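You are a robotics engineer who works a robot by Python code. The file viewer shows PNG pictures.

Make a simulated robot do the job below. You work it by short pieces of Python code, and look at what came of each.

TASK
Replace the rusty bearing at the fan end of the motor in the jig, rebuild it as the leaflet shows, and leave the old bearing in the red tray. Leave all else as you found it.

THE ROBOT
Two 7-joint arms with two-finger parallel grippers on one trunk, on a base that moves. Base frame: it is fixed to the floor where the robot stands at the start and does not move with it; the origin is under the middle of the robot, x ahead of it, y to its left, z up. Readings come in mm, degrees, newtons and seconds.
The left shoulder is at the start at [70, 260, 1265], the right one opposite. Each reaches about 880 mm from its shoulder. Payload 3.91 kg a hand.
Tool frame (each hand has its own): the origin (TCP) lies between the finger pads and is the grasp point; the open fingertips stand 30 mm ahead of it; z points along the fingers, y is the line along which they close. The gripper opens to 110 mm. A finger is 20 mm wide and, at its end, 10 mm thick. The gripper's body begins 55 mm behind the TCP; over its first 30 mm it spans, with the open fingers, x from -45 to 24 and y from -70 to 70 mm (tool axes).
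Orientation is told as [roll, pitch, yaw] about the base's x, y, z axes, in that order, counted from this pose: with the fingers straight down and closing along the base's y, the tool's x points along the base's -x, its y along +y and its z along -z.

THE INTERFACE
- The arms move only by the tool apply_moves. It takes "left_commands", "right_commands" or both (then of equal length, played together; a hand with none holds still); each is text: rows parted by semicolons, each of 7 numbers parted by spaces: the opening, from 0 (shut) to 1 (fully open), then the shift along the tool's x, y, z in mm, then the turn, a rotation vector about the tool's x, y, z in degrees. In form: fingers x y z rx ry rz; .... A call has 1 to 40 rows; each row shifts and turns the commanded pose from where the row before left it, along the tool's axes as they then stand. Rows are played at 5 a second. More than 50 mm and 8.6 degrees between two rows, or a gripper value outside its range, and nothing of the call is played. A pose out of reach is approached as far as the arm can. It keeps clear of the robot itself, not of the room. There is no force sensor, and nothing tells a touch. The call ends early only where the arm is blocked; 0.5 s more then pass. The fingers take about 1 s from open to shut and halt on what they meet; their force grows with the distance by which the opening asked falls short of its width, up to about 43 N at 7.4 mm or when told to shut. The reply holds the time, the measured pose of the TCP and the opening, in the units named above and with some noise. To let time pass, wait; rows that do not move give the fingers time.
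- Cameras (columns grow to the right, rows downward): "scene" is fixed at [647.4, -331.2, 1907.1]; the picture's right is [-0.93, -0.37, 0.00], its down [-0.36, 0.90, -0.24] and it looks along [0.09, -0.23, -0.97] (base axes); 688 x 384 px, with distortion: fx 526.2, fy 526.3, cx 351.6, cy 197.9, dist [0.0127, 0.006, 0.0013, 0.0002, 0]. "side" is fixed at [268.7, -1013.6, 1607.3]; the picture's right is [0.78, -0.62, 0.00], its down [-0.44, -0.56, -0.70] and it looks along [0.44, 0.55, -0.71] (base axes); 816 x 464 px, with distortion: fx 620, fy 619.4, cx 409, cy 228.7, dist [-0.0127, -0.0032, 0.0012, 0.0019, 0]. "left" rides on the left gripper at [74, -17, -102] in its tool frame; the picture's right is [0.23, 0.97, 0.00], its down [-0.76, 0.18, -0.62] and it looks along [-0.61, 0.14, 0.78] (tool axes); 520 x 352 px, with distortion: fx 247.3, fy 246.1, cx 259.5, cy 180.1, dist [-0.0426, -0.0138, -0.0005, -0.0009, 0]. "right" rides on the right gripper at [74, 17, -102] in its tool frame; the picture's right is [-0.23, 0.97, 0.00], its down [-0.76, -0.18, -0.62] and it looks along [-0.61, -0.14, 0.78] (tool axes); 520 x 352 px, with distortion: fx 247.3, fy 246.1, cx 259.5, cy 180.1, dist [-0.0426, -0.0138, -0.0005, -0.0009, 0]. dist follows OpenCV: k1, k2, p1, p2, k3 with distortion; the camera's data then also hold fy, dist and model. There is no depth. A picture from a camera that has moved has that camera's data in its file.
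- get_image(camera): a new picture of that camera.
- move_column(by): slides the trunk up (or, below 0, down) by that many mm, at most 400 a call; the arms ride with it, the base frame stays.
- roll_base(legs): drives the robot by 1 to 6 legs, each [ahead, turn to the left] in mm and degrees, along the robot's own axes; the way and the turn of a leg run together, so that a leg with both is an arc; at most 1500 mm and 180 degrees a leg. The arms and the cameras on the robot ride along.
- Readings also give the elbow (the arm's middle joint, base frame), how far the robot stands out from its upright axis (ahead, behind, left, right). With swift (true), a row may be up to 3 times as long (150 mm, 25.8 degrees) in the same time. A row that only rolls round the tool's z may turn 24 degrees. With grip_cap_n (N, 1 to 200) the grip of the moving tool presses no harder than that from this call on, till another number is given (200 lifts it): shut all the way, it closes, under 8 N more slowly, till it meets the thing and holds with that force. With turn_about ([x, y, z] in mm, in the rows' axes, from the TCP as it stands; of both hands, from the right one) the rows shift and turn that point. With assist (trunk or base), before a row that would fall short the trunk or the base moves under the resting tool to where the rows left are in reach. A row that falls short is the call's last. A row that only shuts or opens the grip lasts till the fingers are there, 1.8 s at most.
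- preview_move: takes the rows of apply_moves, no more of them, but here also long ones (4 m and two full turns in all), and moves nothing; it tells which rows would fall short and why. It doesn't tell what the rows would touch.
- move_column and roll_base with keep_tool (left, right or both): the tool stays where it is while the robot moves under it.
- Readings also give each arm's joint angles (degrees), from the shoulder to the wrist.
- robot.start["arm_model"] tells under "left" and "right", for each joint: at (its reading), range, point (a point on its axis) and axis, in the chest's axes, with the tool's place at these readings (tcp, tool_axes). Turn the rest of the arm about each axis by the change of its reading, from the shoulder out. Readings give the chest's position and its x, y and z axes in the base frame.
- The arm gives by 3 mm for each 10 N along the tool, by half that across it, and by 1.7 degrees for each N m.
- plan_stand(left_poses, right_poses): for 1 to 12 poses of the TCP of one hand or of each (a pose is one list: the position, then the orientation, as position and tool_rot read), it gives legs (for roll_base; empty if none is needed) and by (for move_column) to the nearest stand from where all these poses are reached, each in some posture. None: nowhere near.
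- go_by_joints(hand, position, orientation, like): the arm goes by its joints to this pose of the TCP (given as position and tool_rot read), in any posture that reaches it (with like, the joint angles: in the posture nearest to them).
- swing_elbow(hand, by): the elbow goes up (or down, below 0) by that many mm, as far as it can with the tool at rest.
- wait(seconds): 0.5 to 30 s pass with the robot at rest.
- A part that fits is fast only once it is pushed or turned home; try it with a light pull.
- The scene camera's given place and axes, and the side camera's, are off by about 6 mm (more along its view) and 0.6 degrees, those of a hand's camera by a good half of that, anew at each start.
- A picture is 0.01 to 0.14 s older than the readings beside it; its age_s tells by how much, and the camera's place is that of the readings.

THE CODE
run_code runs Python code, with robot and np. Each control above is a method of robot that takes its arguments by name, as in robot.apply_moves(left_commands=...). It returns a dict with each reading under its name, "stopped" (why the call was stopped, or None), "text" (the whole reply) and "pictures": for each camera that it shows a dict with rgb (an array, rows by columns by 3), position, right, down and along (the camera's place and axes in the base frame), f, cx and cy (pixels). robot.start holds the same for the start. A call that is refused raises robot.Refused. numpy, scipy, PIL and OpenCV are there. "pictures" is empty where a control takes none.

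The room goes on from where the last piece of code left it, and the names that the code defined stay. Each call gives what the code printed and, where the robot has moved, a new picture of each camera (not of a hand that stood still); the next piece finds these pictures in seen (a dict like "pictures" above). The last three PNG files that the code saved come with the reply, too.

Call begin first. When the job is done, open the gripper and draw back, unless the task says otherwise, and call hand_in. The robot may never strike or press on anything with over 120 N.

Request:
begin()

```text
The code runs in /workdir/runs/start0.
time_s: 0.0
left_position: [526.6, -32.4, 1169.4]
left_tool_rot: [0.0, -0.1, 0.0]
left_width: 109.9
left_joint angles: [136.9, -14.5, -138.3, 83.7, -30.1, 50.5, -163.7]
left_elbow: [334.6, 145.9, 1513.6]
right_position: [416.4, -476.2, 1163.3]
right_tool_rot: [0.0, 0.0, 0.0]
right_width: 110.0
right_joint angles: [-20.8, 130.1, 17.6, 114.2, -65.6, 29.9, 134.5]
right_elbow: [187.2, -545.0, 1494.9]
trunk travel left (down, up): [-775.0, 165.0]
robot x, y, heading: [-3.6, -1.4, -0.2]
stands out: [577.0, 284.0, 329.0, 628.0]
chest position: [0.4, -1.0, 1264.0]
chest axes: [[1.0, 0.0, -0.0002], [0.0, 1.0, 0.0003], [0.0002, -0.0003, 1.0]]
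at 0 s; pictures: scene, right, left, side
```

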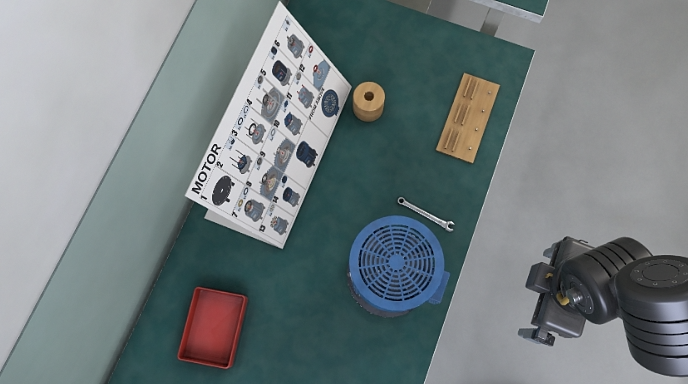

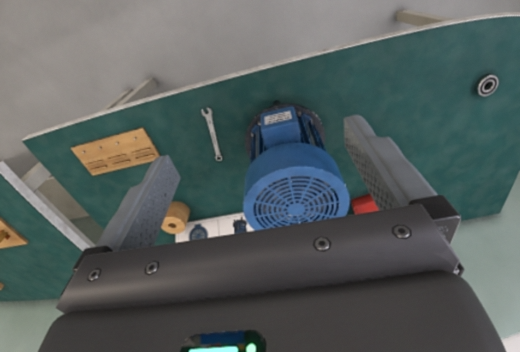

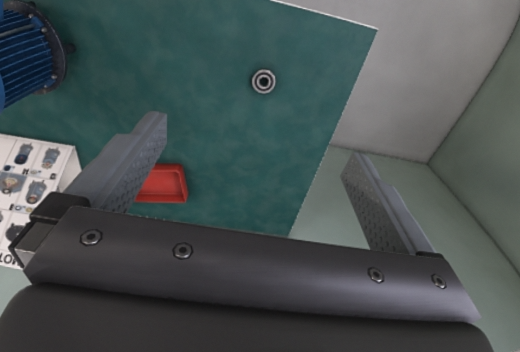

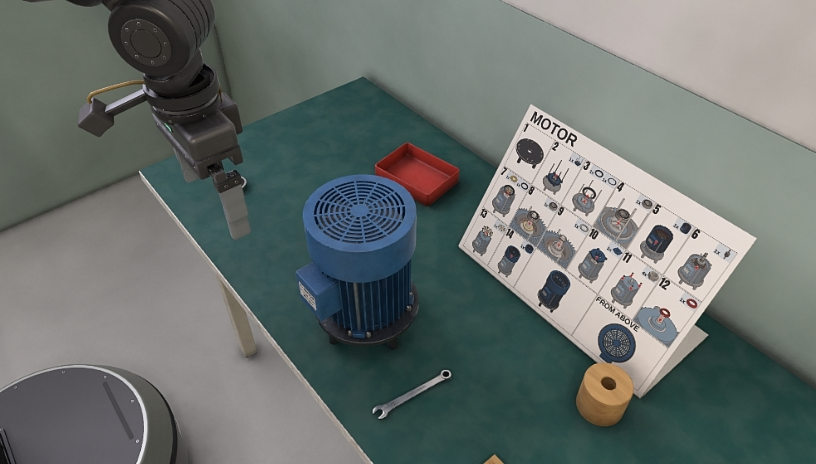

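```python
import numpy as np, cv2
from PIL import Image
print(robot.start.keys())
for k,v in robot.start.items():
    if k not in('pictures','text'): print(k,v)
for k,p in robot.start['pictures'].items():
    print(k,{a:b for a,b in p.items() if a!='rgb'})
def save(name,img,s=1,crop=None):
    if crop is not None:
        x0,y0,x1,y1=crop; img=img[y0:y1,x0:x1]
    im=cv2.resize(img,None,fx=s,fy=s,interpolation=cv2.INTER_CUBIC)
    Image.fromarray(im).save(name)
P=robot.start['pictures']
save('a.png',P['side']['rgb'],3,(440,90,780,440))
save('b.png',P['scene']['rgb'],2)
save('c.png',P['side']['rgb'],4,(270,160,470,430))
```

```text
dict_keys(['stopped', 'text', 'time_s', 'left_position', 'left_tool_rot', 'left_width', 'left_joint angles', 'left_elbow', 'right_position', 'right_tool_rot', 'right_width', 'right_joint angles', 'right_elbow', 'trunk travel left (down, up)', 'robot x, y, heading', 'stands out', 'chest position', 'chest axes', 'pictures', 'arm_model'])
stopped None
time_s 0.0
left_position [526.6, -32.4, 1169.4]
left_tool_rot [0.0, -0.1, 0.0]
left_width 109.9
left_joint angles [136.9, -14.5, -138.3, 83.7, -30.1, 50.5, -163.7]
left_elbow [334.6, 145.9, 1513.6]
right_position [416.4, -476.2, 1163.3]
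right_tool_rot [0.0, 0.0, 0.0]
right_width 110.0
right_joint angles [-20.8, 130.1, 17.6, 114.2, -65.6, 29.9, 134.5]
right_elbow [187.2, -545.0, 1494.9]
trunk travel left (down, up) [-775.0, 165.0]
robot x, y, heading [-3.6, -1.4, -0.2]
stands out [577.0, 284.0, 329.0, 628.0]
chest position [0.4, -1.0, 1264.0]
chest axes [[1.0, 0.0, -0.0002], [0.0, 1.0, 0.0003], [0.0002, -0.0003, 1.0]]
arm_model {'left': {'at': [136.87, -14.49, -138.28, 83.7, -30.07, 50.5, -163.75], 'range': [[-66.0, 170.0], [-23.0, 147.0], [-147.0, 147.0], [2.0, 144.0], [-84.0, 84.0], [-115.0, 115.0], [-172.0, 172.0]], 'point': [[69.8, 188.1, 0.0], [69.8, 260.5, 0.0], [144.9, 232.1, 80.3], [333.6, 145.9, 247.9], [468.8, -14.7, 144.1], [526.2, -31.4, 94.9], [526.2, -31.5, 39.9]], 'axis': [[0.0, -1.0, 0.0003], [-0.73, 0.0002, 0.6835], [-0.6617, 0.2501, -0.7068], [0.6134, 0.7226, -0.3187], [-0.6104, 0.1778, -0.7718], [0.2799, 0.96, -0.0002], [-0.0002, 0.0003, 1.0]], 'slides': [False, False, False, False, False, False, False], 'tcp': [526.3, -31.5, -95.1], 'tool_axes': [[-1.0, 0.0, -0.0002], [0.0, 1.0, -0.0003], [0.0002, -0.0003, -1.0]]}, 'right': {'at': [-20.75, 130.08, 17.58, 114.24, -65.59, 29.93, 134.53], 'range': [[-66.0, 170.0], [-23.0, 147.0], [-147.0, 147.0], [2.0, 144.0], [-84.0, 84.0], [-115.0, 115.0], [-172.0, 172.0]], 'point': [[69.8, -187.5, 0.1], [69.8, -259.8, 0.2], [95.7, -346.7, 68.5], [186.3, -543.3, 224.3], [389.4, -448.4, 156.7], [416.5, -476.0, 89.5], [416.5, -476.0, 34.5]], 'axis': [[0.0, -1.0, 0.0003], [-0.9352, 0.0001, 0.3542], [0.228, -0.765, 0.6023], [-0.0241, 0.614, 0.789], [0.6075, -0.6177, 0.4993], [0.713, 0.7011, -0.0001], [0.0003, -0.0004, -1.0]], 'slides': [False, False, False, False, False, False, False], 'tcp': [416.6, -476.1, -100.5], 'tool_axes': [[-1.0, 0.0001, -0.0003],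 [0.0001, 1.0, -0.0004], [0.0003, -0.0004, -1.0]]}}
scene {'position': array([ 647.4, -331.2, 1907.1]), 'right': array([-0.9288, -0.3705,  0.    ]), 'down': array([-0.3594,  0.9009, -0.2434]), 'along': array([ 0.0902, -0.2261, -0.9699]), 'f': 526.2, 'cx': 351.6, 'cy': 197.9, 'fy': 526.3, 'dist': array([0.0127, 0.006 , 0.0013, 0.0002, 0.    ]), 'model': 'radial', 'age_s': 0.074}
right {'position': array([ 342.3, -460. , 1267.1]), 'right': array([ 2.277e-01,  9.737e-01, -8.000e-04]), 'down': array([ 0.7617, -0.1776,  0.6231]), 'along': array([ 0.6066, -0.1425, -0.7822]), 'f': 247.3, 'cx': 259.5, 'cy': 180.1, 'fy': 246.1, 'dist': array([-0.0426, -0.0138, -0.0005, -0.0009,  0.    ]), 'model': 'radial', 'age_s': 0.044}
left {'position': array([ 452.5,  -50. , 1271.8]), 'right': array([-2.261e-01,  9.741e-01, -3.000e-04]), 'down': array([0.7623, 0.1772, 0.6226]), 'along': array([ 0.6065,  0.1406, -0.7826]), 'f': 247.3, 'cx': 259.5, 'cy': 180.1, 'fy': 246.1, 'dist': array([-0.0426, -0.0138, -0.0005, -0.0009,  0.    ]), 'model': 'radial', 'age_s': 0.015}
side {'position': array([  268.7, -1013.6,  1607.3]), 'right': array([ 0.7843, -0.6204,  0.    ]), 'down': array([-0.4403, -0.5565, -0.7046]), 'along': array([ 0.4372,  0.5526, -0.7096]), 'f': 620.0, 'cx': 409.0, 'cy': 228.7, 'fy': 619.4, 'dist': array([-0.0127, -0.0032,  0.0012,  0.0019,  0.    ]), 'model': 'radial', 'age_s': 0.078}
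at 0 s; pictures: a.png, b.png, c.png
```

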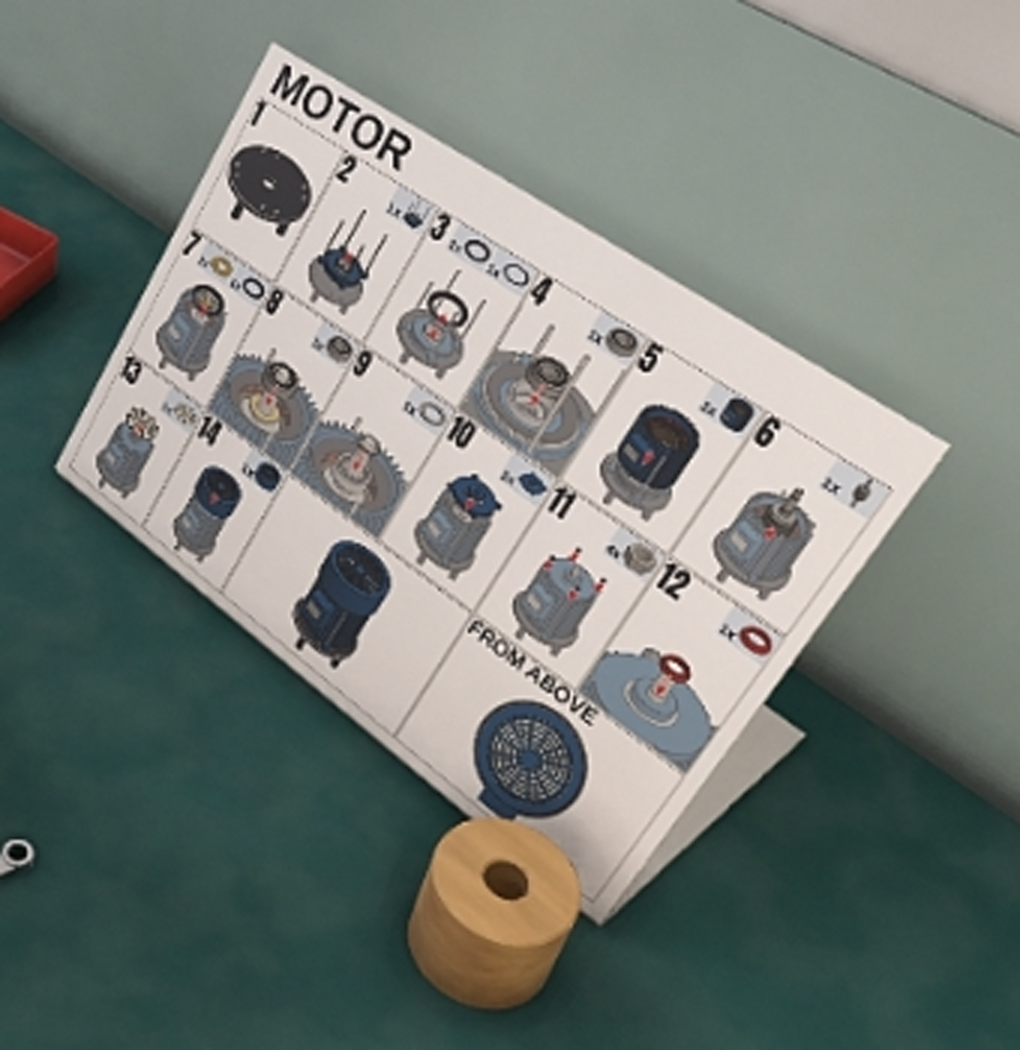

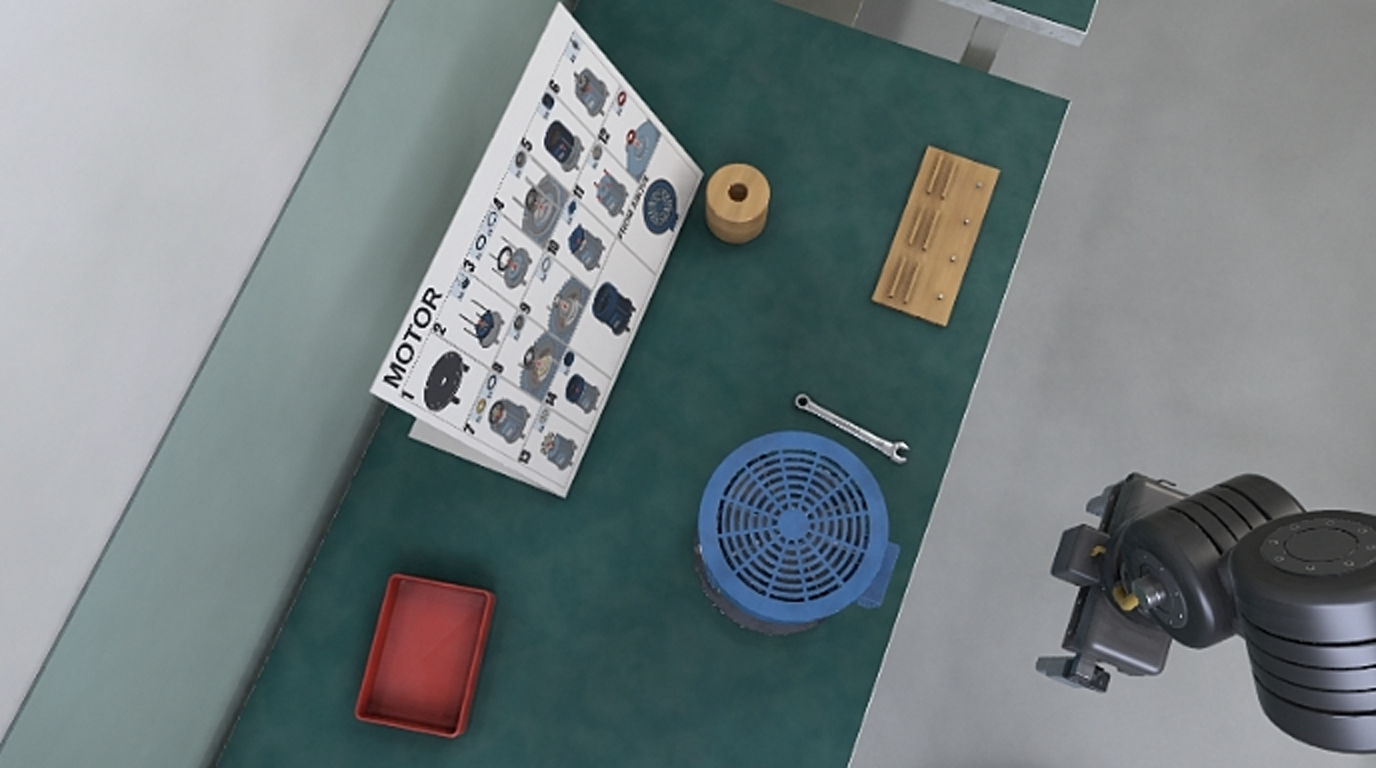

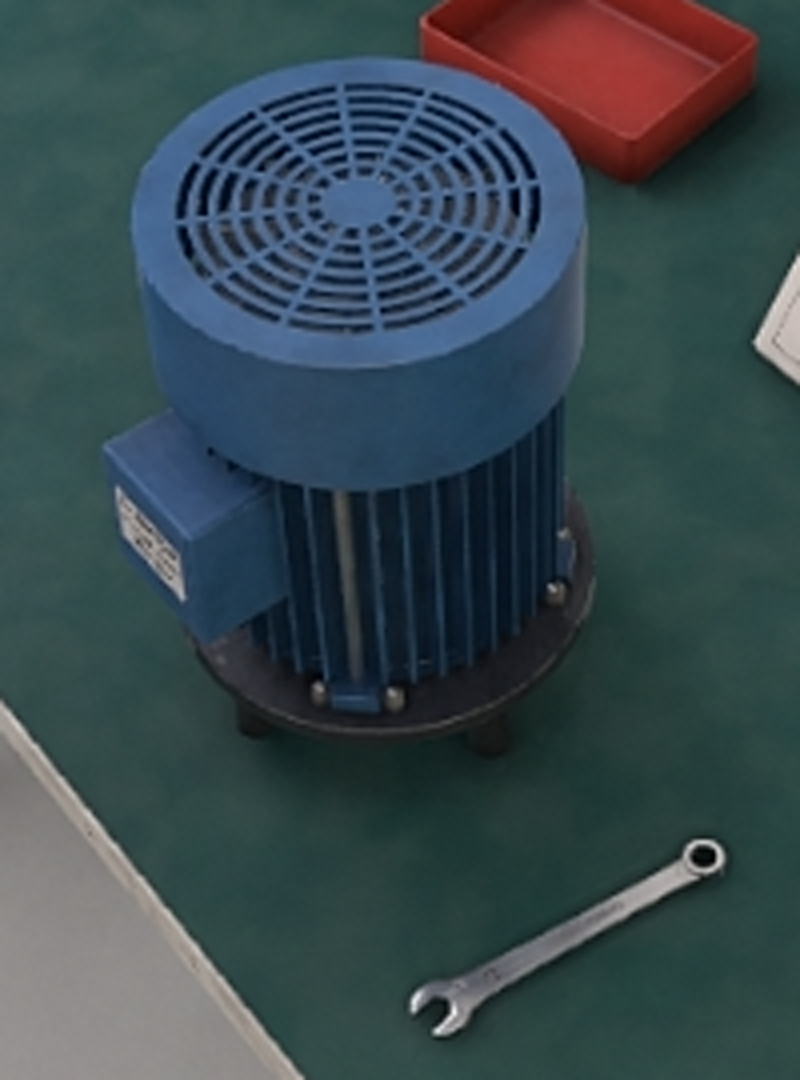

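```python
from scipy.spatial.transform import Rotation as Rot
def Kd(p):
    return np.array([[p['f'],0,p['cx']],[0,p.get('fy',p['f']),p['cy']],[0,0,1.]]),np.array(p['dist'],float)
def Rc(p): return np.array([p['right'],p['down'],p['along']],float).T  # cam->world
def ray(p,u,v):
    K,d=Kd(p)
    n=cv2.undistortPointsIter(np.array([[[u,v]]],float),K,d,None,None,(cv2.TERM_CRITERIA_COUNT|cv2.TERM_CRITERIA_EPS,50,1e-9))[0,0]
    r=Rc(p)@np.array([n[0],n[1],1.]); return np.array(p['position'],float), r/np.linalg.norm(r)
def onz(p,u,v,z):
    o,r=ray(p,u,v); return o+r*(z-o[2])/r[2]
def proj(p,X):
    X=np.atleast_2d(np.array(X,float)); K,d=Kd(p)
    c=(X-np.array(p['position']))@Rc(p)
    return cv2.projectPoints(c,np.zeros(3),np.zeros(3),K,d)[0][:,0,:]
def tri(obs):
    A=np.zeros((3,3));b=np.zeros(3);rs=[]
    for p,u,v in obs:
        o,r=ray(p,u,v);M=np.eye(3)-np.outer(r,r);A+=M;b+=M@o;rs.append((o,M))
    X=np.linalg.solve(A,b)
    return X.round(1),[round(float(np.linalg.norm(M@(X-o))),1) for o,M in rs]
sc,sd=P['scene'],P['side']
print('cowl top',tri([(sc,397,262),(sd,360.5,210.5)]))
print('ring spanner',tri([(sc,401.5,201),(sd,446,374.5)]))
print('open spanner',tri([(sc,450,226),(sd,379,412)]))
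print('block hole',tri([(sc,369,96),(sd,608.5,383.5)]))
print('leaf TL',tri([(sc,185.5,195.5),(sd,531,104)]))
print('leaf TR',tri([(sc,280,1),(sd,756,238)]))
print('leaf BL',tri([(sc,283,248),(sd,458.5,246)]))
print('leaf BR',tri([(sc,351,87),(sd,640,397)]))
print('tray',tri([(sc,247,296),(sd,429,195)]))
print('bearing',tri([(P['left'],263,81),(P['right'],487,85)]))
print('table corner',tri([(P['left'],377,29),(sd,139,172)]))
```

```text
cowl top (array([ 615.4, -465.8,  995.4]), [1.6, 1.6])
ring spanner (array([ 645.4, -635.9,  745.4]), [2.4, 2.4])
open spanner (array([ 523.7, -622.3,  744.7]), [2.8, 2.8])
block hole (array([ 798.3, -821.5,  804.3]), [4.3, 4.3])
leaf TL (array([1002.8, -434.2, 1000.2]), [5.4, 5.4])
leaf TR (array([1002.4, -851.6, 1006.2]), [5.6, 5.6])
leaf BL (array([ 851.3, -436.9,  742. ]), [4.4, 4.4])
leaf BR (array([ 855. , -853. ,  746.9]), [4.1, 4.1])
tray (array([ 877.7, -312.9,  770.5]), [2.7, 2.7])
bearing (array([603.7,  -7.5, 740. ]), [0.0, 0.0])
table corner (array([455.4, 187.2, 722.7]), [2.4, 2.4])
at 0 s; pictures: none, as the robot has not moved
```

```python
import time
R0=np.diag([-1.,1,-1])
def RPY(r,p,y): return Rot.from_euler('xyz',[r,p,y],degrees=True).as_matrix()@R0
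def toRPY(R): return Rot.from_matrix(R@R0.T).as_euler('xyz',degrees=True)
rs=[robot.wait(seconds=0.5) for i in range(4)]
for r in rs: print(r['time_s'],r['right_position'],r['right_tool_rot'],r['left_position'],r['left_tool_rot'],r['robot x, y, heading'],r['chest position'])
print(rs[-1]['text'])
g=robot.get_image(camera='right'); print(g.keys()); print(g['text'])
print([m for m in dir(robot) if not m.startswith('_')])
```

```text
0.5 [416.4, -476.1, 1163.3] [0.0, 0.0, 0.0] [526.7, -32.4, 1169.5] [0.0, -0.1, 0.0] [-3.6, -1.4, -0.2] [0.4, -1.0, 1264.0]
1.0 [416.4, -476.2, 1163.3] [0.0, 0.0, 0.0] [526.6, -32.4, 1169.4] [0.0, -0.1, 0.0] [-3.6, -1.4, -0.2] [0.4, -1.0, 1264.0]
1.5 [416.4, -476.2, 1163.3] [0.0, 0.0, 0.0] [526.6, -32.4, 1169.4] [0.0, -0.1, 0.0] [-3.6, -1.4, -0.2] [0.4, -1.0, 1264.0]
2.0 [416.4, -476.2, 1163.3] [0.0, 0.0, 0.0] [526.6, -32.4, 1169.4] [0.0, -0.1, 0.0] [-3.6, -1.4, -0.2] [0.4, -1.0, 1264.0]
time_s: 2.0
left_position: [526.6, -32.4, 1169.4]
left_tool_rot: [0.0, -0.1, 0.0]
left_width: 109.9
left_joint angles: [136.9, -14.5, -138.3, 83.7, -30.1, 50.5, -163.7]
left_elbow: [335.9, 143.2, 1513.3]
right_position: [416.4, -476.2, 1163.3]
right_tool_rot: [0.0, 0.0, 0.0]
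right_width: 110.0
right_joint angles: [-20.8, 130.1, 17.6, 114.2, -65.6, 29.9, 134.5]
right_elbow: [187.2, -545.0, 1494.9]
trunk travel left (down, up): [-775.0, 165.0]
robot x, y, heading: [-3.6, -1.4, -0.2]
stands out: [577.0, 284.0, 329.0, 628.0]
chest position: [0.4, -1.0, 1264.0]
chest axes: [[1.0, 0.0, -0.0002], [0.0, 1.0, 0.0003], [0.0002, -0.0003, 1.0]]
dict_keys(['stopped', 'text', 'taken', 'pictures'])
taken
['Refused', 'start']
at 2 s; pictures: scene, side
```

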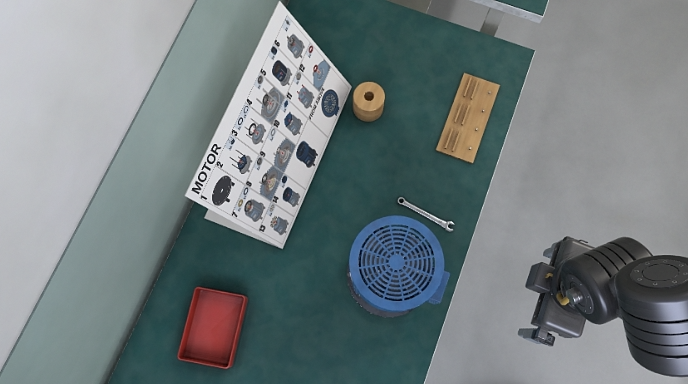

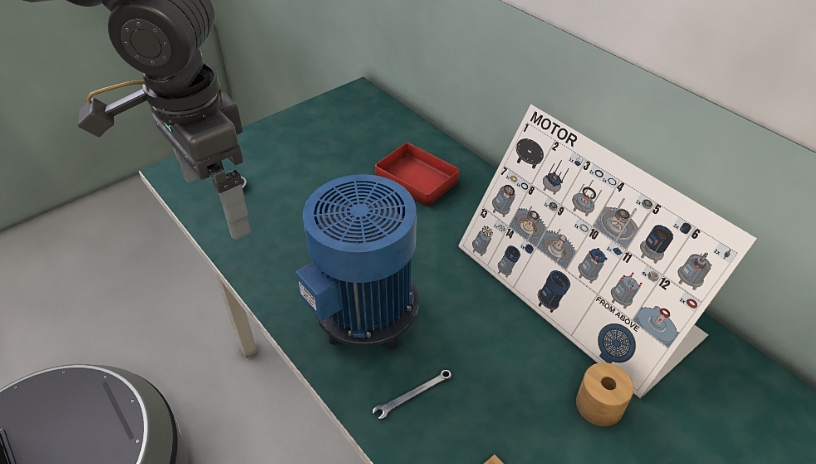

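```python
S={'last':rs[-1]}
GR={'left':1.0,'right':1.0}
def meas(h,r=None):
    r=r or S['last']
    return np.array(r[h+'_position'],float),RPY(*r[h+'_tool_rot'])
CMD={h:meas(h) for h in('left','right')}
def sync(h=None):
    for k in ([h] if h else ['left','right']): CMD[k]=meas(k)
def st(r=None,hs=('left','right')):
    r=r or S['last']
    for h in hs:
        p,R=meas(h,r); e=p-CMD[h][0]; er=Rot.from_matrix(R@CMD[h][1].T).as_rotvec(degrees=True)
        print(h,r[h+'_position'],r[h+'_tool_rot'],'w',r[h+'_width'],'err',e.round(1),er.round(1),'q',r[h+'_joint angles'])
    if r.get('stopped'): print('STOPPED',r['stopped'])
def interp(p0,Ra,p1,Rb,n):
    rv=Rot.from_matrix(Ra.T@Rb).as_rotvec()
    return [(p0+(p1-p0)*t,Ra@Rot.from_rotvec(rv*t).as_matrix()) for t in np.arange(1,n+1)/n]
def nsteps(p0,Ra,p1,Rb,v,w):
    a=np.degrees(np.linalg.norm(Rot.from_matrix(Ra.T@Rb).as_rotvec()))
    return max(1,int(np.ceil(np.linalg.norm(p1-p0)/v-1e-6)),int(np.ceil(a/w-1e-6)))
def rows_of(start,poses,gs):
    p,R=start;out=[]
    for (q,Q),g in zip(poses,gs):
        d=R.T@(q-p); rv=Rot.from_matrix(R.T@Q).as_rotvec(degrees=True)
        out.append('%.4f %.3f %.3f %.3f %.3f %.3f %.3f'%(g,*d,*rv)); p,R=q,Q
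    return out
def play(paths,grips=None,**kw):
    # paths: {hand:[(p,R),...]}
    n=max(len(v) for v in paths.values())
    paths={h:list(v)+[v[-1]]*(n-len(v)) for h,v in paths.items()}
    for i in range(0,n,40):
        a={}
        for h,v in paths.items():
            g=(grips or {}).get(h,GR[h])
            gs=list(g[i:i+40]) if hasattr(g,'__len__') else [g]*len(v[i:i+40])
            a[h+'_commands']='; '.join(rows_of(CMD[h],v[i:i+40],gs)); a['_'+h]=gs[-1]
        r=robot.apply_moves(**{k:v for k,v in a.items() if k[0]!='_'},**kw)
        S['last']=r
        for h,v in paths.items():
            CMD[h]=v[min(i+40,n)-1]; GR[h]=a['_'+h]
        if r['stopped']:
            print('STOPPED:',r['stopped']); 
            for h in paths: sync(h)
            return r
    return r
def path(h,wps,v=40,w=8):
    p,R=CMD[h];out=[]
    for q,Q in wps:
        q=p if q is None else np.array(q,float)
        Q=R if Q is None else (RPY(*Q) if len(np.shape(Q))==1 else Q)
        out+=interp(p,R,q,Q,nsteps(p,R,q,Q,v,w)); p,R=q,Q
    return out
def go(h,p=None,R=None,g=None,v=40,w=8,**kw):
    return play({h:path(h,[(p,R)],v,w)},None if g is None else {h:g},**kw)
def rel(h,d,v=20,**kw): return go(h,CMD[h][0]+np.array(d,float),v=v,**kw)
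def go2(pl,Rl,pr,Rr,v=40,w=8,grips=None,**kw):
    T={}
    for h,q,Q in(('left',pl,Rl),('right',pr,Rr)):
        p,R=CMD[h]; q=p if q is None else np.array(q,float); Q=R if Q is None else (RPY(*Q) if len(np.shape(Q))==1 else Q)
        T[h]=(p,R,q,Q)
    n=max(nsteps(*T[h],v,w) for h in T)
    return play({h:interp(*T[h],n) for h in T},grips,**kw)
def grip(h,mm,n=1,**kw):
    return play({h:[CMD[h]]*n},{h:float(np.clip(mm/110,0,1))},**kw)
def prev(h,wps,v=40,w=8):
    ps=path(h,wps,v,w)
    if len(ps)>40: ps=path(h,wps,150,25)
    r=robot.preview_move(**{h+'_commands':'; '.join(rows_of(CMD[h],ps,[GR[h]]*len(ps)))}); print(r['text']); return r
def cam(c): return robot.get_image(camera=c)['pictures'][c]
r=go2([430,200,1200],None,[430,-200,1200],[0,0,0])
st(); print(r['text']); print(r['pictures'].keys())
```

```text
left [443.0, 168.9, 1196.5] [0.0, -0.1, 0.0] w 109.9 err [ 13.  -31.1  -3.5] [0. 0. 0.] q [150.5, 13.1, -141.2, 119.5, -35.8, 37.7, -172.6]
right [427.7, -258.5, 1195.1] [0.0, 0.0, 0.0] w 110.0 err [ -2.3 -58.5  -4.9] [0. 0. 0.] q [-50.7, 141.0, 76.5, 123.4, -83.4, 31.6, 172.6]
time_s: 4.9
left_position: [443.0, 168.9, 1196.5]
left_tool_rot: [0.0, -0.1, 0.0]
left_width: 109.9
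left_joint angles: [150.5, 13.1, -141.2, 119.5, -35.8, 37.7, -172.6]
left_elbow: [274.1, 327.0, 1577.3]
right_position: [427.7, -258.5, 1195.1]
right_tool_rot: [0.0, 0.0, 0.0]
right_width: 110.0
right_joint angles: [-50.7, 141.0, 76.5, 123.4, -83.4, 31.6, 172.6]
right_elbow: [317.3, -477.6, 1457.2]
right hand out of reach, approached as far as the arm can: row 6 (row 6: joint 5, 7 at its end (1 is at the shoulder); short by 17.0 mm and 0.0 degrees)
left joints allow a turn about the tool's z of: [0.0, -350.0]
right joints allow a turn about the tool's z of: [0.0, -340.0]
trunk travel left (down, up): [-775.0, 165.0]
robot x, y, heading: [-3.6, -1.4, -0.2]
stands out: [490.0, 284.0, 399.0, 547.0]
chest position: [0.7, -1.1, 1263.7]
chest axes: [[1.0, 0.0, -0.0004], [0.0, 1.0, 0.0003], [0.0004, -0.0003, 1.0]]
dict_keys([])
at 5 s; pictures: scene, right, left, side
```

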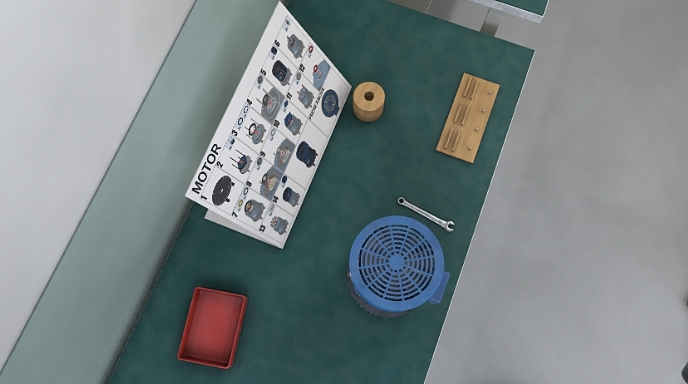

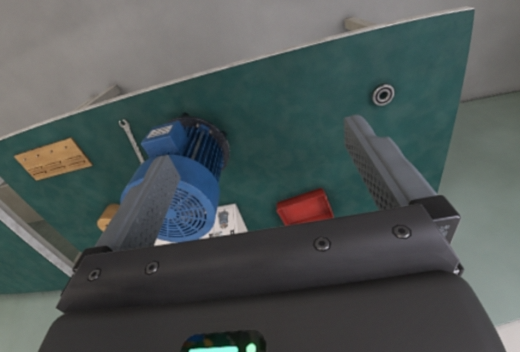

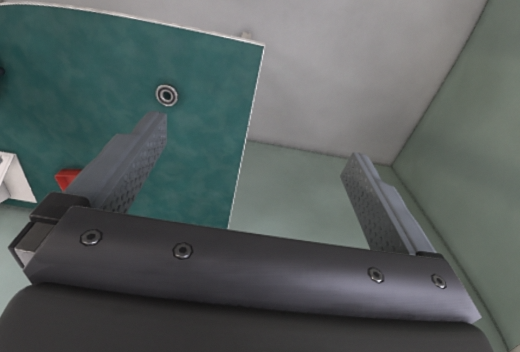

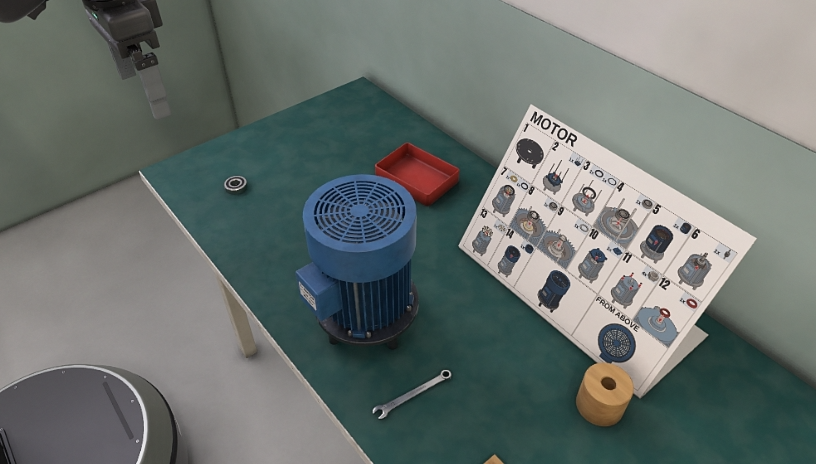

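```python
from scipy.optimize import least_squares
AM=robot.start['arm_model']
def fk_chest(h,q,full=False):
    m=AM[h];R=np.eye(3);t=np.zeros(3);pts=[];axs=[]
    for i in range(7):
        a=np.array(m['axis'][i]);a=a/np.linalg.norm(a);p=np.array(m['point'][i])
        pts.append(R@p+t);axs.append(R@a)
        Ri=Rot.from_rotvec(a*np.radians(q[i]-m['at'][i])).as_matrix()
        t=t+R@(p-Ri@p);R=R@Ri
    P_=R@np.array(m['tcp'])+t; Q=R@np.array(m['tool_axes']).T
    return (P_,Q,np.array(pts),np.array(axs)) if full else (P_,Q)
def chest(r=None):
    r=r or S['last']; return np.array(r['chest position']),np.array(r['chest axes']).T
def fk(h,q,ch=None):
    c,C=ch or chest(); p,Q,pts,axs=fk_chest(h,q,True); return C@p+c,C@Q,pts@C.T+c,axs@C.T
for h in('left','right'):
    p,Q,pts,axs=fk(h,S['last'][h+'_joint angles']);print(p.round(1),toRPY(Q).round(1),pts.round(0))
def ik(h,p,R,q0,ch=None,it=60,center=0.02):
    rg=np.array(AM[h]['range']);lo,hi=rg[:,0]+1,rg[:,1]-1;mid=(lo+hi)/2;half=(hi-lo)/2
    q=np.clip(np.array(q0,float),lo,hi)
    for k in range(it):
        P_,Q,pts,axs=fk(h,q,ch)
        e=np.r_[(p-P_)/300,Rot.from_matrix(R@Q.T).as_rotvec()]
        J=np.vstack([np.cross(axs,P_-pts).T/300,axs.T])
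        Ji=J.T@np.linalg.inv(J@J.T+1e-3*np.eye(6))
        x=(q-mid)/half
        dq=Ji@e+(np.eye(7)-Ji@J)@(-x**5*(0.3 if k<it-8 else 0)*center/0.02)
        dq*=min(1,0.4/(np.abs(dq).max()+1e-9))
        q=np.clip(q+np.degrees(dq),lo,hi)
    P_,Q,pts,axs=fk(h,q,ch)
    err=np.linalg.norm(p-P_)+5*np.degrees(np.linalg.norm(Rot.from_matrix(R@Q.T).as_rotvec()))
    return q,err,float(np.min(np.minimum(q-rg[:,0],rg[:,1]-q))),pts[3]
def ikall(h,p,R,ch=None,n=16,show=True):
    p=np.array(p,float);R=RPY(*R) if len(np.shape(R))==1 else R
    rg=np.array(AM[h]['range']);rng=np.random.default_rng(0);out=[]
    for i in range(n):
        q,e,m,el=ik(h,p,R,rng.uniform(rg[:,0],rg[:,1]),ch)
        if e<3 and not any(np.abs(q-o[0]).max()<15 for o in out): out.append((q,m,el))
    out.sort(key=lambda o:-o[1])
    if show:
        for q,m,el in out: print('  ',h,q.round(0),'margin',round(m),'elbow',el.round(0))
    return out
t0=time.time()
ch=(np.array([80,-440,1264.]),np.eye(3))
for yaw in(0,90,180,-90):
    print('yaw',yaw); ikall('right',[615,-466,980],[0,0,yaw],ch); ikall('left',[615,-466,980],[0,0,yaw],ch)
print(time.time()-t0)
```

```text
[ 442.4  168.2 1194.5] [ 0.1  0.1 -0. ] [[  70.  187. 1264.]
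 [  70.  259. 1264.]
 [ 125.  285. 1360.]
 [ 275.  326. 1576.]
 [ 396.  174. 1446.]
 [ 443.  168. 1385.]
 [ 443.  168. 1330.]]
[ 427.6 -257.7 1193.8] [-0. -0.  0.] [[  71. -189. 1264.]
 [  71. -261. 1264.]
 [ 139. -332. 1320.]
 [ 317. -476. 1456.]
 [ 387. -252. 1450.]
 [ 427. -258. 1384.]
 [ 427. -258. 1329.]]
yaw 0
   left [ 112.  -14. -136.   81.  -42.   28. -171.] margin 1 elbow [ 494. -292. 1377.]
yaw 90
   right [ 101.    0. -114.   84.  -67.   14.   84.] margin 17 elbow [ 523. -671. 1326.]
   left [ 101.   -8. -115.   75.  -67.   17.  -95.] margin 15 elbow [ 516. -261. 1323.]
yaw 180
   right [ 101.   -0. -115.   84.  -67.   14.   -6.] margin 17 elbow [ 523. -671. 1327.]
   left [ 101.   -8. -114.   75.  -67.   17.   -6.] margin 15 elbow [ 516. -260. 1321.]
yaw -90
   right [ 102.   -0. -115.   84.  -66.   14.  -95.] margin 18 elbow [ 523. -670. 1329.]
   left [ 101.   -8. -114.   75.  -68.   16.   84.] margin 15 elbow [ 517. -260. 1319.]
3.7562015056610107
at 5 s; pictures: none, as the robot has not moved
```

```python
for bx in(0,80,140):
  for cz in(1264,1340,1420):
    ch=(np.array([bx,-440,cz*1.]),np.eye(3))
    for z in (770,960,1100):
        o=ikall('right',[615,-466,z],[0,0,180],ch,n=8,show=False)
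        print(bx,cz,z,[(q.round(0).astype(int).tolist(),round(m),el.round(0).astype(int).tolist()) for q,m,el in o[:2]])
```

```text
0 1264 770 [([53, -12, -25, 24, -45, -72, -112], 11, [380, -608, 1066]), ([70, -22, 134, 16, 49, 39, 73], 1, [399, -579, 1120])]
0 1264 960 [([95, -8, -117, 53, -70, 21, -27], 14, [441, -622, 1285])]
0 1264 1100 [([113, -8, -124, 59, -69, 39, -23], 15, [417, -618, 1395])]
0 1340 770 []
0 1340 960 [([85, -10, -114, 41, -71, 13, -35], 13, [435, -606, 1294]), ([48, -18, 2, 51, -55, -106, -114], 5, [356, -583, 1120])]
0 1340 1100 [([104, -7, -120, 58, -69, 29, -23], 15, [434, -625, 1415])]
0 1420 770 []
0 1420 960 [([55, -11, -23, 27, -58, -75, -100], 12, [388, -613, 1232]), ([76, -17, -132, 25, -59, 26, -35], 6, [408, -564, 1314])]
0 1420 1100 [([93, -8, -117, 51, -70, 19, -28], 14, [441, -620, 1427])]
80 1264 770 [([69, -3, -103, 54, -69, -10, -32], 15, [499, -649, 1124]), ([32, -13, -11, 59, -58, -96, -106], 10, [371, -607, 970])]
80 1264 960 [([99, 0, -114, 82, -67, 12, -7], 17, [526, -670, 1309])]
80 1264 1100 [([117, 0, -116, 86, -66, 29, -4], 18, [492, -671, 1425])]
80 1340 770 [([43, -7, -42, 36, -56, -62, -90], 16, [421, -633, 1083]), ([49, -7, -57, 31, -62, -48, -78], 16, [441, -626, 1108])]
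80 1340 960 [([88, -1, -112, 75, -68, 3, -13], 16, [527, -666, 1313])]
80 1340 1100 [([107, 0, -115, 86, -66, 19, -4], 18, [515, -672, 1441])]
80 1420 770 []
80 1420 960 [([75, -2, -107, 62, -69, -6, -24], 15, [512, -656, 1315]), ([29, -17, -8, 70, -45, -105, -121], 6, [350, -588, 1117])]
80 1420 1100 [([96, 0, -114, 81, -67, 10, -8], 17, [527, -670, 1450])]
140 1264 770 [([70, 1, -107, 74, -68, -14, -17], 16, [563, -675, 1128]), ([18, -14, -14, 80, -39, -104, -124], 9, [350, -598, 926])]
140 1264 960 [([100, 2, -114, 98, -66, 7, 6], 18, [585, -682, 1318])]
140 1264 1100 [([120, 2, -113, 102, -63, 25, 9], 21, [544, -687, 1443])]
140 1340 770 [([30, -5, -31, 57, -64, -78, -86], 18, [418, -648, 1027]), ([55, -1, -92, 55, -67, -27, -39], 17, [519, -664, 1123])]
140 1340 960 [([89, 1, -113, 91, -67, -2, 0], 17, [588, -679, 1320])]
140 1340 1100 [([109, 2, -113, 101, -65, 15, 8], 19, [572, -685, 1453])]
140 1420 770 [([37, -6, -55, 34, -46, -52, -90], 17, [448, -634, 1132])]
140 1420 960 [([76, 1, -110, 80, -68, -10, -11], 16, [575, -677, 1319]), ([17, -15, -16, 87, -27, -110, -134], 5, [346, -593, 1082])]
140 1420 1100 [([98, 1, -114, 97, -66, 5, 5], 18, [587, -681, 1459])]
at 5 s; pictures: none, as the robot has not moved
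```

```python
def gj(h,p,rpy,like=None):
    kw={} if like is None else {'like':[float(x) for x in like]}
    r=robot.go_by_joints(hand=h,position=[float(x) for x in p],orientation=[float(x) for x in rpy],**kw)
    S['last']=r; sync(h); 
    if r['stopped']: print('STOPPED',r['stopped'])
    return r
def extra(r):
    keys=('time_s','left_','right_','trunk travel','robot x','stands out','chest','left joints allow','right joints allow')
    return [l for l in r['text'].split('\n') if not l.startswith(keys)]
def play(paths,grips=None,**kw):
    n=max(len(v) for v in paths.values())
    paths={h:list(v)+[v[-1]]*(n-len(v)) for h,v in paths.items()}
    for i in range(0,n,40):
        a={}
        for h,v in paths.items():
            g=(grips or {}).get(h,GR[h])
            gs=list(g[i:i+40]) if hasattr(g,'__len__') else [g]*len(v[i:i+40])
            a[h+'_commands']='; '.join(rows_of(CMD[h],v[i:i+40],gs)); a['_'+h]=gs[-1]
        r=robot.apply_moves(**{k:v for k,v in a.items() if k[0]!='_'},**kw)
        S['last']=r
        for h,v in paths.items():
            CMD[h]=v[min(i+40,n)-1]; GR[h]=a['_'+h]
        ex=extra(r)
        if ex: print('NOTE',ex)
        if r['stopped'] or any('out of reach' in l or 'short' in l or 'blocked' in l for l in ex):
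            print('STOPPED:',r['stopped'])
            for h in paths: sync(h)
            raise RuntimeError('move cut short')
    return r
sync()
o=ikall('right',[480,-170,1150],[0,0,180]); o2=ikall('left',[480,170,1150],[0,0,180])
r=gj('left',[480,170,1150],[0,0,180],o2[0][0]); print(extra(r))
r=gj('right',[480,-170,1150],[0,0,180],o[0][0]); print(r['text'])
```

```text
right [ 127.   23. -115.  112.  -68.   28.   -3.] margin 16 elbow [ 366. -380. 1470.]
   left [ 127.   23. -115.  112.  -68.   28.   -3.] margin 16 elbow [ 365.  380. 1470.]
[]
Traceback (most recent call last):
  File "code7", line 34, in <module>
    r=gj('right',[480,-170,1150],[0,0,180],o[0][0]); print(r['text'])
  File "code7", line 4, in gj
    r=robot.go_by_joints(hand=h,position=[float(x) for x in p],orientation=[float(x) for x in rpy],**kw)
Refused: it found no way there; nothing moved
at 9 s; pictures: scene, left, side
```

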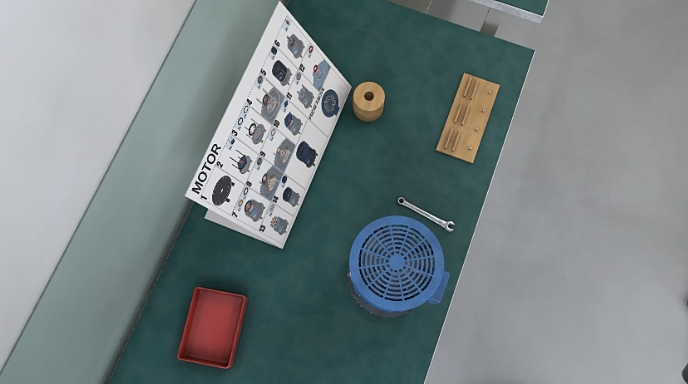

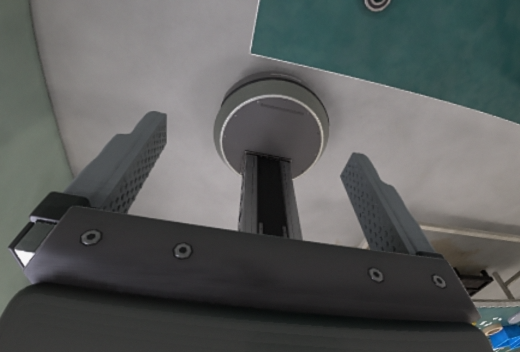

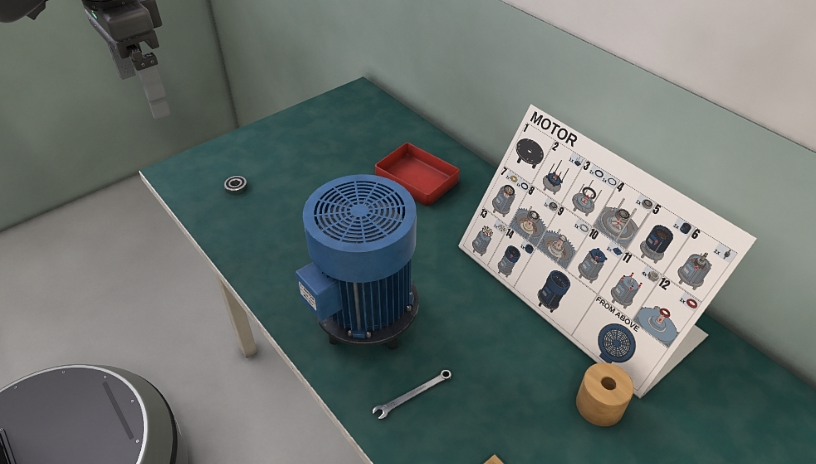

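```python
st()
qn=np.array(S['last']['right_joint angles'])
for tgt in([350,-600,1150],[300,-680,1150],[250,-720,1150],[200,-700,1120],[300,-750,1100]):
    print(tgt)
    for yaw in(0,-90):
        q,e,m,el=ik('right',np.array(tgt,float),RPY(0,0,yaw),qn); print('  cur branch yaw',yaw,q.round(0),round(e,1),el.round(0))
    ikall('right',tgt,[0,0,-90],n=10)
```

```text
left [479.9, 169.5, 1149.3] [-0.1, 0.2, 179.9] w 109.9 err [0. 0. 0.] [0. 0. 0.] q [127.2, 22.6, -115.5, 112.1, -67.9, 27.7, -2.8]
right [427.4, -258.1, 1195.2] [0.0, 0.0, 0.0] w 110.0 err [-0.3  0.4  0.1] [0. 0. 0.] q [-50.7, 141.0, 76.5, 123.4, -83.4, 31.6, 172.6]
[350, -600, 1150]
  cur branch yaw 0 [ -4. 128. -13. 108. -60.  31. 113.] 0.0 [ 116. -563. 1489.]
  cur branch yaw -90 [ -3. 113.   7. 105. -83.  22. 171.] 159.1 [ 110. -608. 1412.]
   right [ 129.   11.  100.  108.   61.   31. -124.] margin 23 elbow [ 358. -363. 1489.]
   right [ -12.  145.  -32.  110.  -27.   36. -148.] margin 2 elbow [ 160. -491. 1552.]
[300, -680, 1150]
  cur branch yaw 0 [  2. 128. -30.  98. -58.  34.  97.] 0.0 [  87. -567. 1488.]
  cur branch yaw -90 [ 11. 115. -16.  94. -83.  24. 171.] 54.4 [  70. -608. 1417.]
   right [ 131.   24.   95.   98.   61.   33. -128.] margin 23 elbow [ 325. -440. 1481.]
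   right [ -10.  142.  -45.  101.  -24.   41. -161.] margin 5 elbow [ 139. -512. 1539.]
[250, -720, 1150]
  cur branch yaw 0 [ 117.  146.   90.    3.  -83. -114.   76.] 1372.1 [-226. -447. 1115.]
  cur branch yaw -90 [169.  45. 131.  96. -40.  42. 171.] 133.5 [ 138. -544. 1507.]
   right [ 133.   31.   90.   94.   62.   34. -133.] margin 22 elbow [ 296. -481. 1475.]
[200, -700, 1120]
  cur branch yaw 0 [138.  32.  91. 105.  51.  30. 122.] 0.0 [ 276. -486. 1489.]
  cur branch yaw -90 [-65.  53. 137. 105. -83.  16. 164.] 606.2 [-131. -575. 1195.]
   right [ 130.   32.   86.  104.   62.   27. -144.] margin 22 elbow [ 301. -489. 1461.]
   right [ -15.  145.  -71.  107.    5.   35. -162.] margin 2 elbow [ 157. -501. 1545.]
[300, -750, 1100]
  cur branch yaw 0 [ -7. 122. -32.  83. -54.  36.  88.] 0.0 [ 119. -590. 1445.]
  cur branch yaw -90 [ -2. 114. -22.  79. -72.  28. 169.] 0.0 [ 103. -611. 1407.]
   right [ 126.   36.   99.   81.   62.   33. -123.] margin 22 elbow [ 304. -509. 1430.]
   right [ -34.  141.  -63.   87.   21.   43. -144.] margin 6 elbow [ 236. -521. 1485.]
at 9 s; pictures: none, as the robot has not moved
```

```python
qa=np.array(S['last']['right_joint angles']);qb=o[0][0]
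for t in np.linspace(0,1,9):
    q=qa+(qb-qa)*t;p,Q,pts,axs=fk('right',q);print(round(t,2),q.round(0),p.round(0),toRPY(Q).round(0),pts[3].round(0))
```

```text
0.0 [-51. 141.  76. 123. -83.  32. 173.] [ 427. -257. 1194.] [-0. -0.  0.] [ 317. -475. 1456.]
0.12 [-28. 126.  53. 122. -81.  31. 151.] [ 418. -387. 1225.] [ 2. -6. -0.] [ 203. -551. 1469.]
0.25 [ -6. 111.  29. 121. -80.  31. 129.] [ 385. -465. 1206.] [ 10. -12.   4.] [ 114. -608. 1412.]
0.38 [ 16.  97.   5. 119. -78.  30. 107.] [ 379. -468. 1151.] [ 20. -22.  17.] [  87. -636. 1316.]
0.5 [ 38.  82. -19. 118. -76.  30.  85.] [ 407. -401. 1107.] [ 23. -36.  39.] [ 133. -634. 1231.]
0.62 [ 60.  67. -43. 116. -74.  29.  63.] [ 439. -296. 1098.] [  7. -47.  79.] [ 227. -601. 1201.]
0.75 [ 83.  52. -67. 115. -72.  29.  41.] [ 451. -198. 1110.] [-16. -40. 126.] [ 324. -542. 1243.]
0.88 [105.  37. -91. 113. -70.  28.  19.] [ 455. -149. 1121.] [-17. -19. 158.] [ 379. -466. 1345.]
1.0 [ 127.   23. -115.  112.  -68.   28.   -3.] [ 480. -170. 1150.] [   0.    0. -180.] [ 365. -380. 1471.]
at 9 s; pictures: none, as the robot has not moved
```

```python
for t in (0.25,0.42,0.58,0.75,1.0):
    q=qa+(qb-qa)*t;p,Q,pts,axs=fk('right',q)
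    try:
        r=gj('right',p,toRPY(Q),q); st(hs=['right'])
    except robot.Refused as e: print(t,e); break
print(r['text'])
```

```text
right [384.6, -464.4, 1206.0] [10.1, -12.0, 4.1] w 110.0 err [0. 0. 0.] [0. 0. 0.] q [-2.8, 113.9, 22.4, 120.9, -75.3, 31.4, 129.5]
right [384.5, -449.3, 1132.6] [22.6, -26.3, 23.1] w 110.0 err [0. 0. 0.] [0. 0. 0.] q [17.1, 99.5, -6.0, 119.5, -64.4, 32.5, 101.0]
right [429.4, -335.1, 1094.1] [15.9, -44.8, 61.7] w 110.0 err [0. 0. 0.] [0. 0. 0.] q [52.0, 71.6, -33.5, 116.5, -75.8, 29.4, 70.9]
right [450.7, -198.0, 1107.4] [-15.9, -40.1, 126.2] w 110.0 err [0. 0. 0.] [0. 0. 0.] q [83.3, 52.8, -69.6, 115.1, -69.8, 28.7, 41.1]
right [481.4, -171.0, 1151.6] [0.1, -0.1, -179.8] w 110.0 err [0. 0. 0.] [0. 0. 0.] q [128.2, 22.4, -116.0, 111.7, -67.6, 29.0, -3.3]
time_s: 19.4
left_position: [480.1, 169.6, 1149.5]
left_tool_rot: [-0.1, 0.2, 179.9]
left_width: 109.9
left_joint angles: [127.9, 22.5, -115.4, 111.9, -68.1, 28.5, -3.0]
left_elbow: [363.9, 378.8, 1466.8]
right_position: [481.4, -171.0, 1151.6]
right_tool_rot: [0.1, -0.1, -179.8]
right_width: 110.0
right_joint angles: [128.2, 22.4, -116.0, 111.7, -67.6, 29.0, -3.3]
right_elbow: [361.9, -379.2, 1471.6]
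trunk travel left (down, up): [-771.0, 169.0]
robot x, y, heading: [-3.6, -1.4, -0.2]
stands out: [581.0, 284.0, 452.0, 451.0]
chest position: [0.4, 0.5, 1257.9]
chest axes: [[1.0, -0.0001, -0.0002], [0.0001, 1.0, 0.0], [0.0002, 0.0, 1.0]]
at 19 s; pictures: scene, right, side
```

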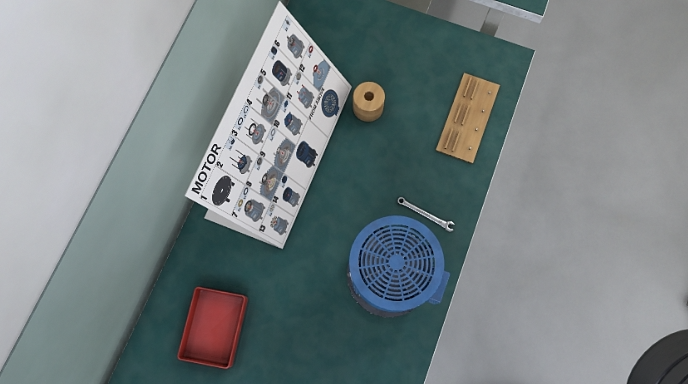

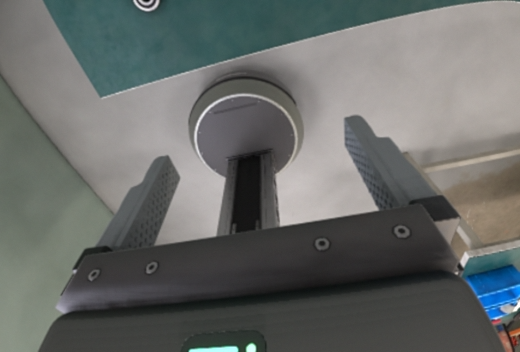

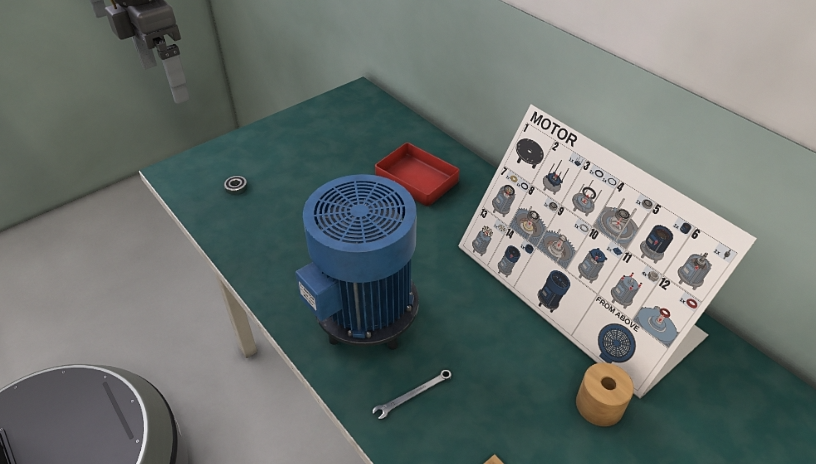

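```python
r=robot.roll_base(legs=[[0,-78.4],[449,0],[0,78.4]]); S['last']=r; sync(); print(r['text'])
```

```text
time_s: 29.0
left_position: [572.5, -274.4, 1149.9]
left_tool_rot: [-0.1, 0.2, 179.8]
left_width: 109.9
left_joint angles: [127.8, 22.5, -115.2, 111.8, -68.2, 28.5, -3.0]
left_elbow: [456.9, -62.8, 1470.8]
right_position: [572.5, -613.3, 1149.9]
right_tool_rot: [-0.1, -0.2, -180.0]
right_width: 110.0
right_joint angles: [128.1, 22.5, -115.7, 111.8, -67.7, 28.9, -3.2]
right_elbow: [455.1, -821.2, 1472.2]
trunk travel left (down, up): [-769.0, 171.0]
robot x, y, heading: [96.2, -443.6, 0.1]
stands out: [581.0, 284.0, 451.0, 452.0]
chest position: [93.6, -444.1, 1258.6]
chest axes: [[1.0, -0.0021, -0.0001], [0.0021, 1.0, 0.0006], [0.0001, -0.0006, 1.0]]
at 29 s; pictures: scene, right, left, side
```

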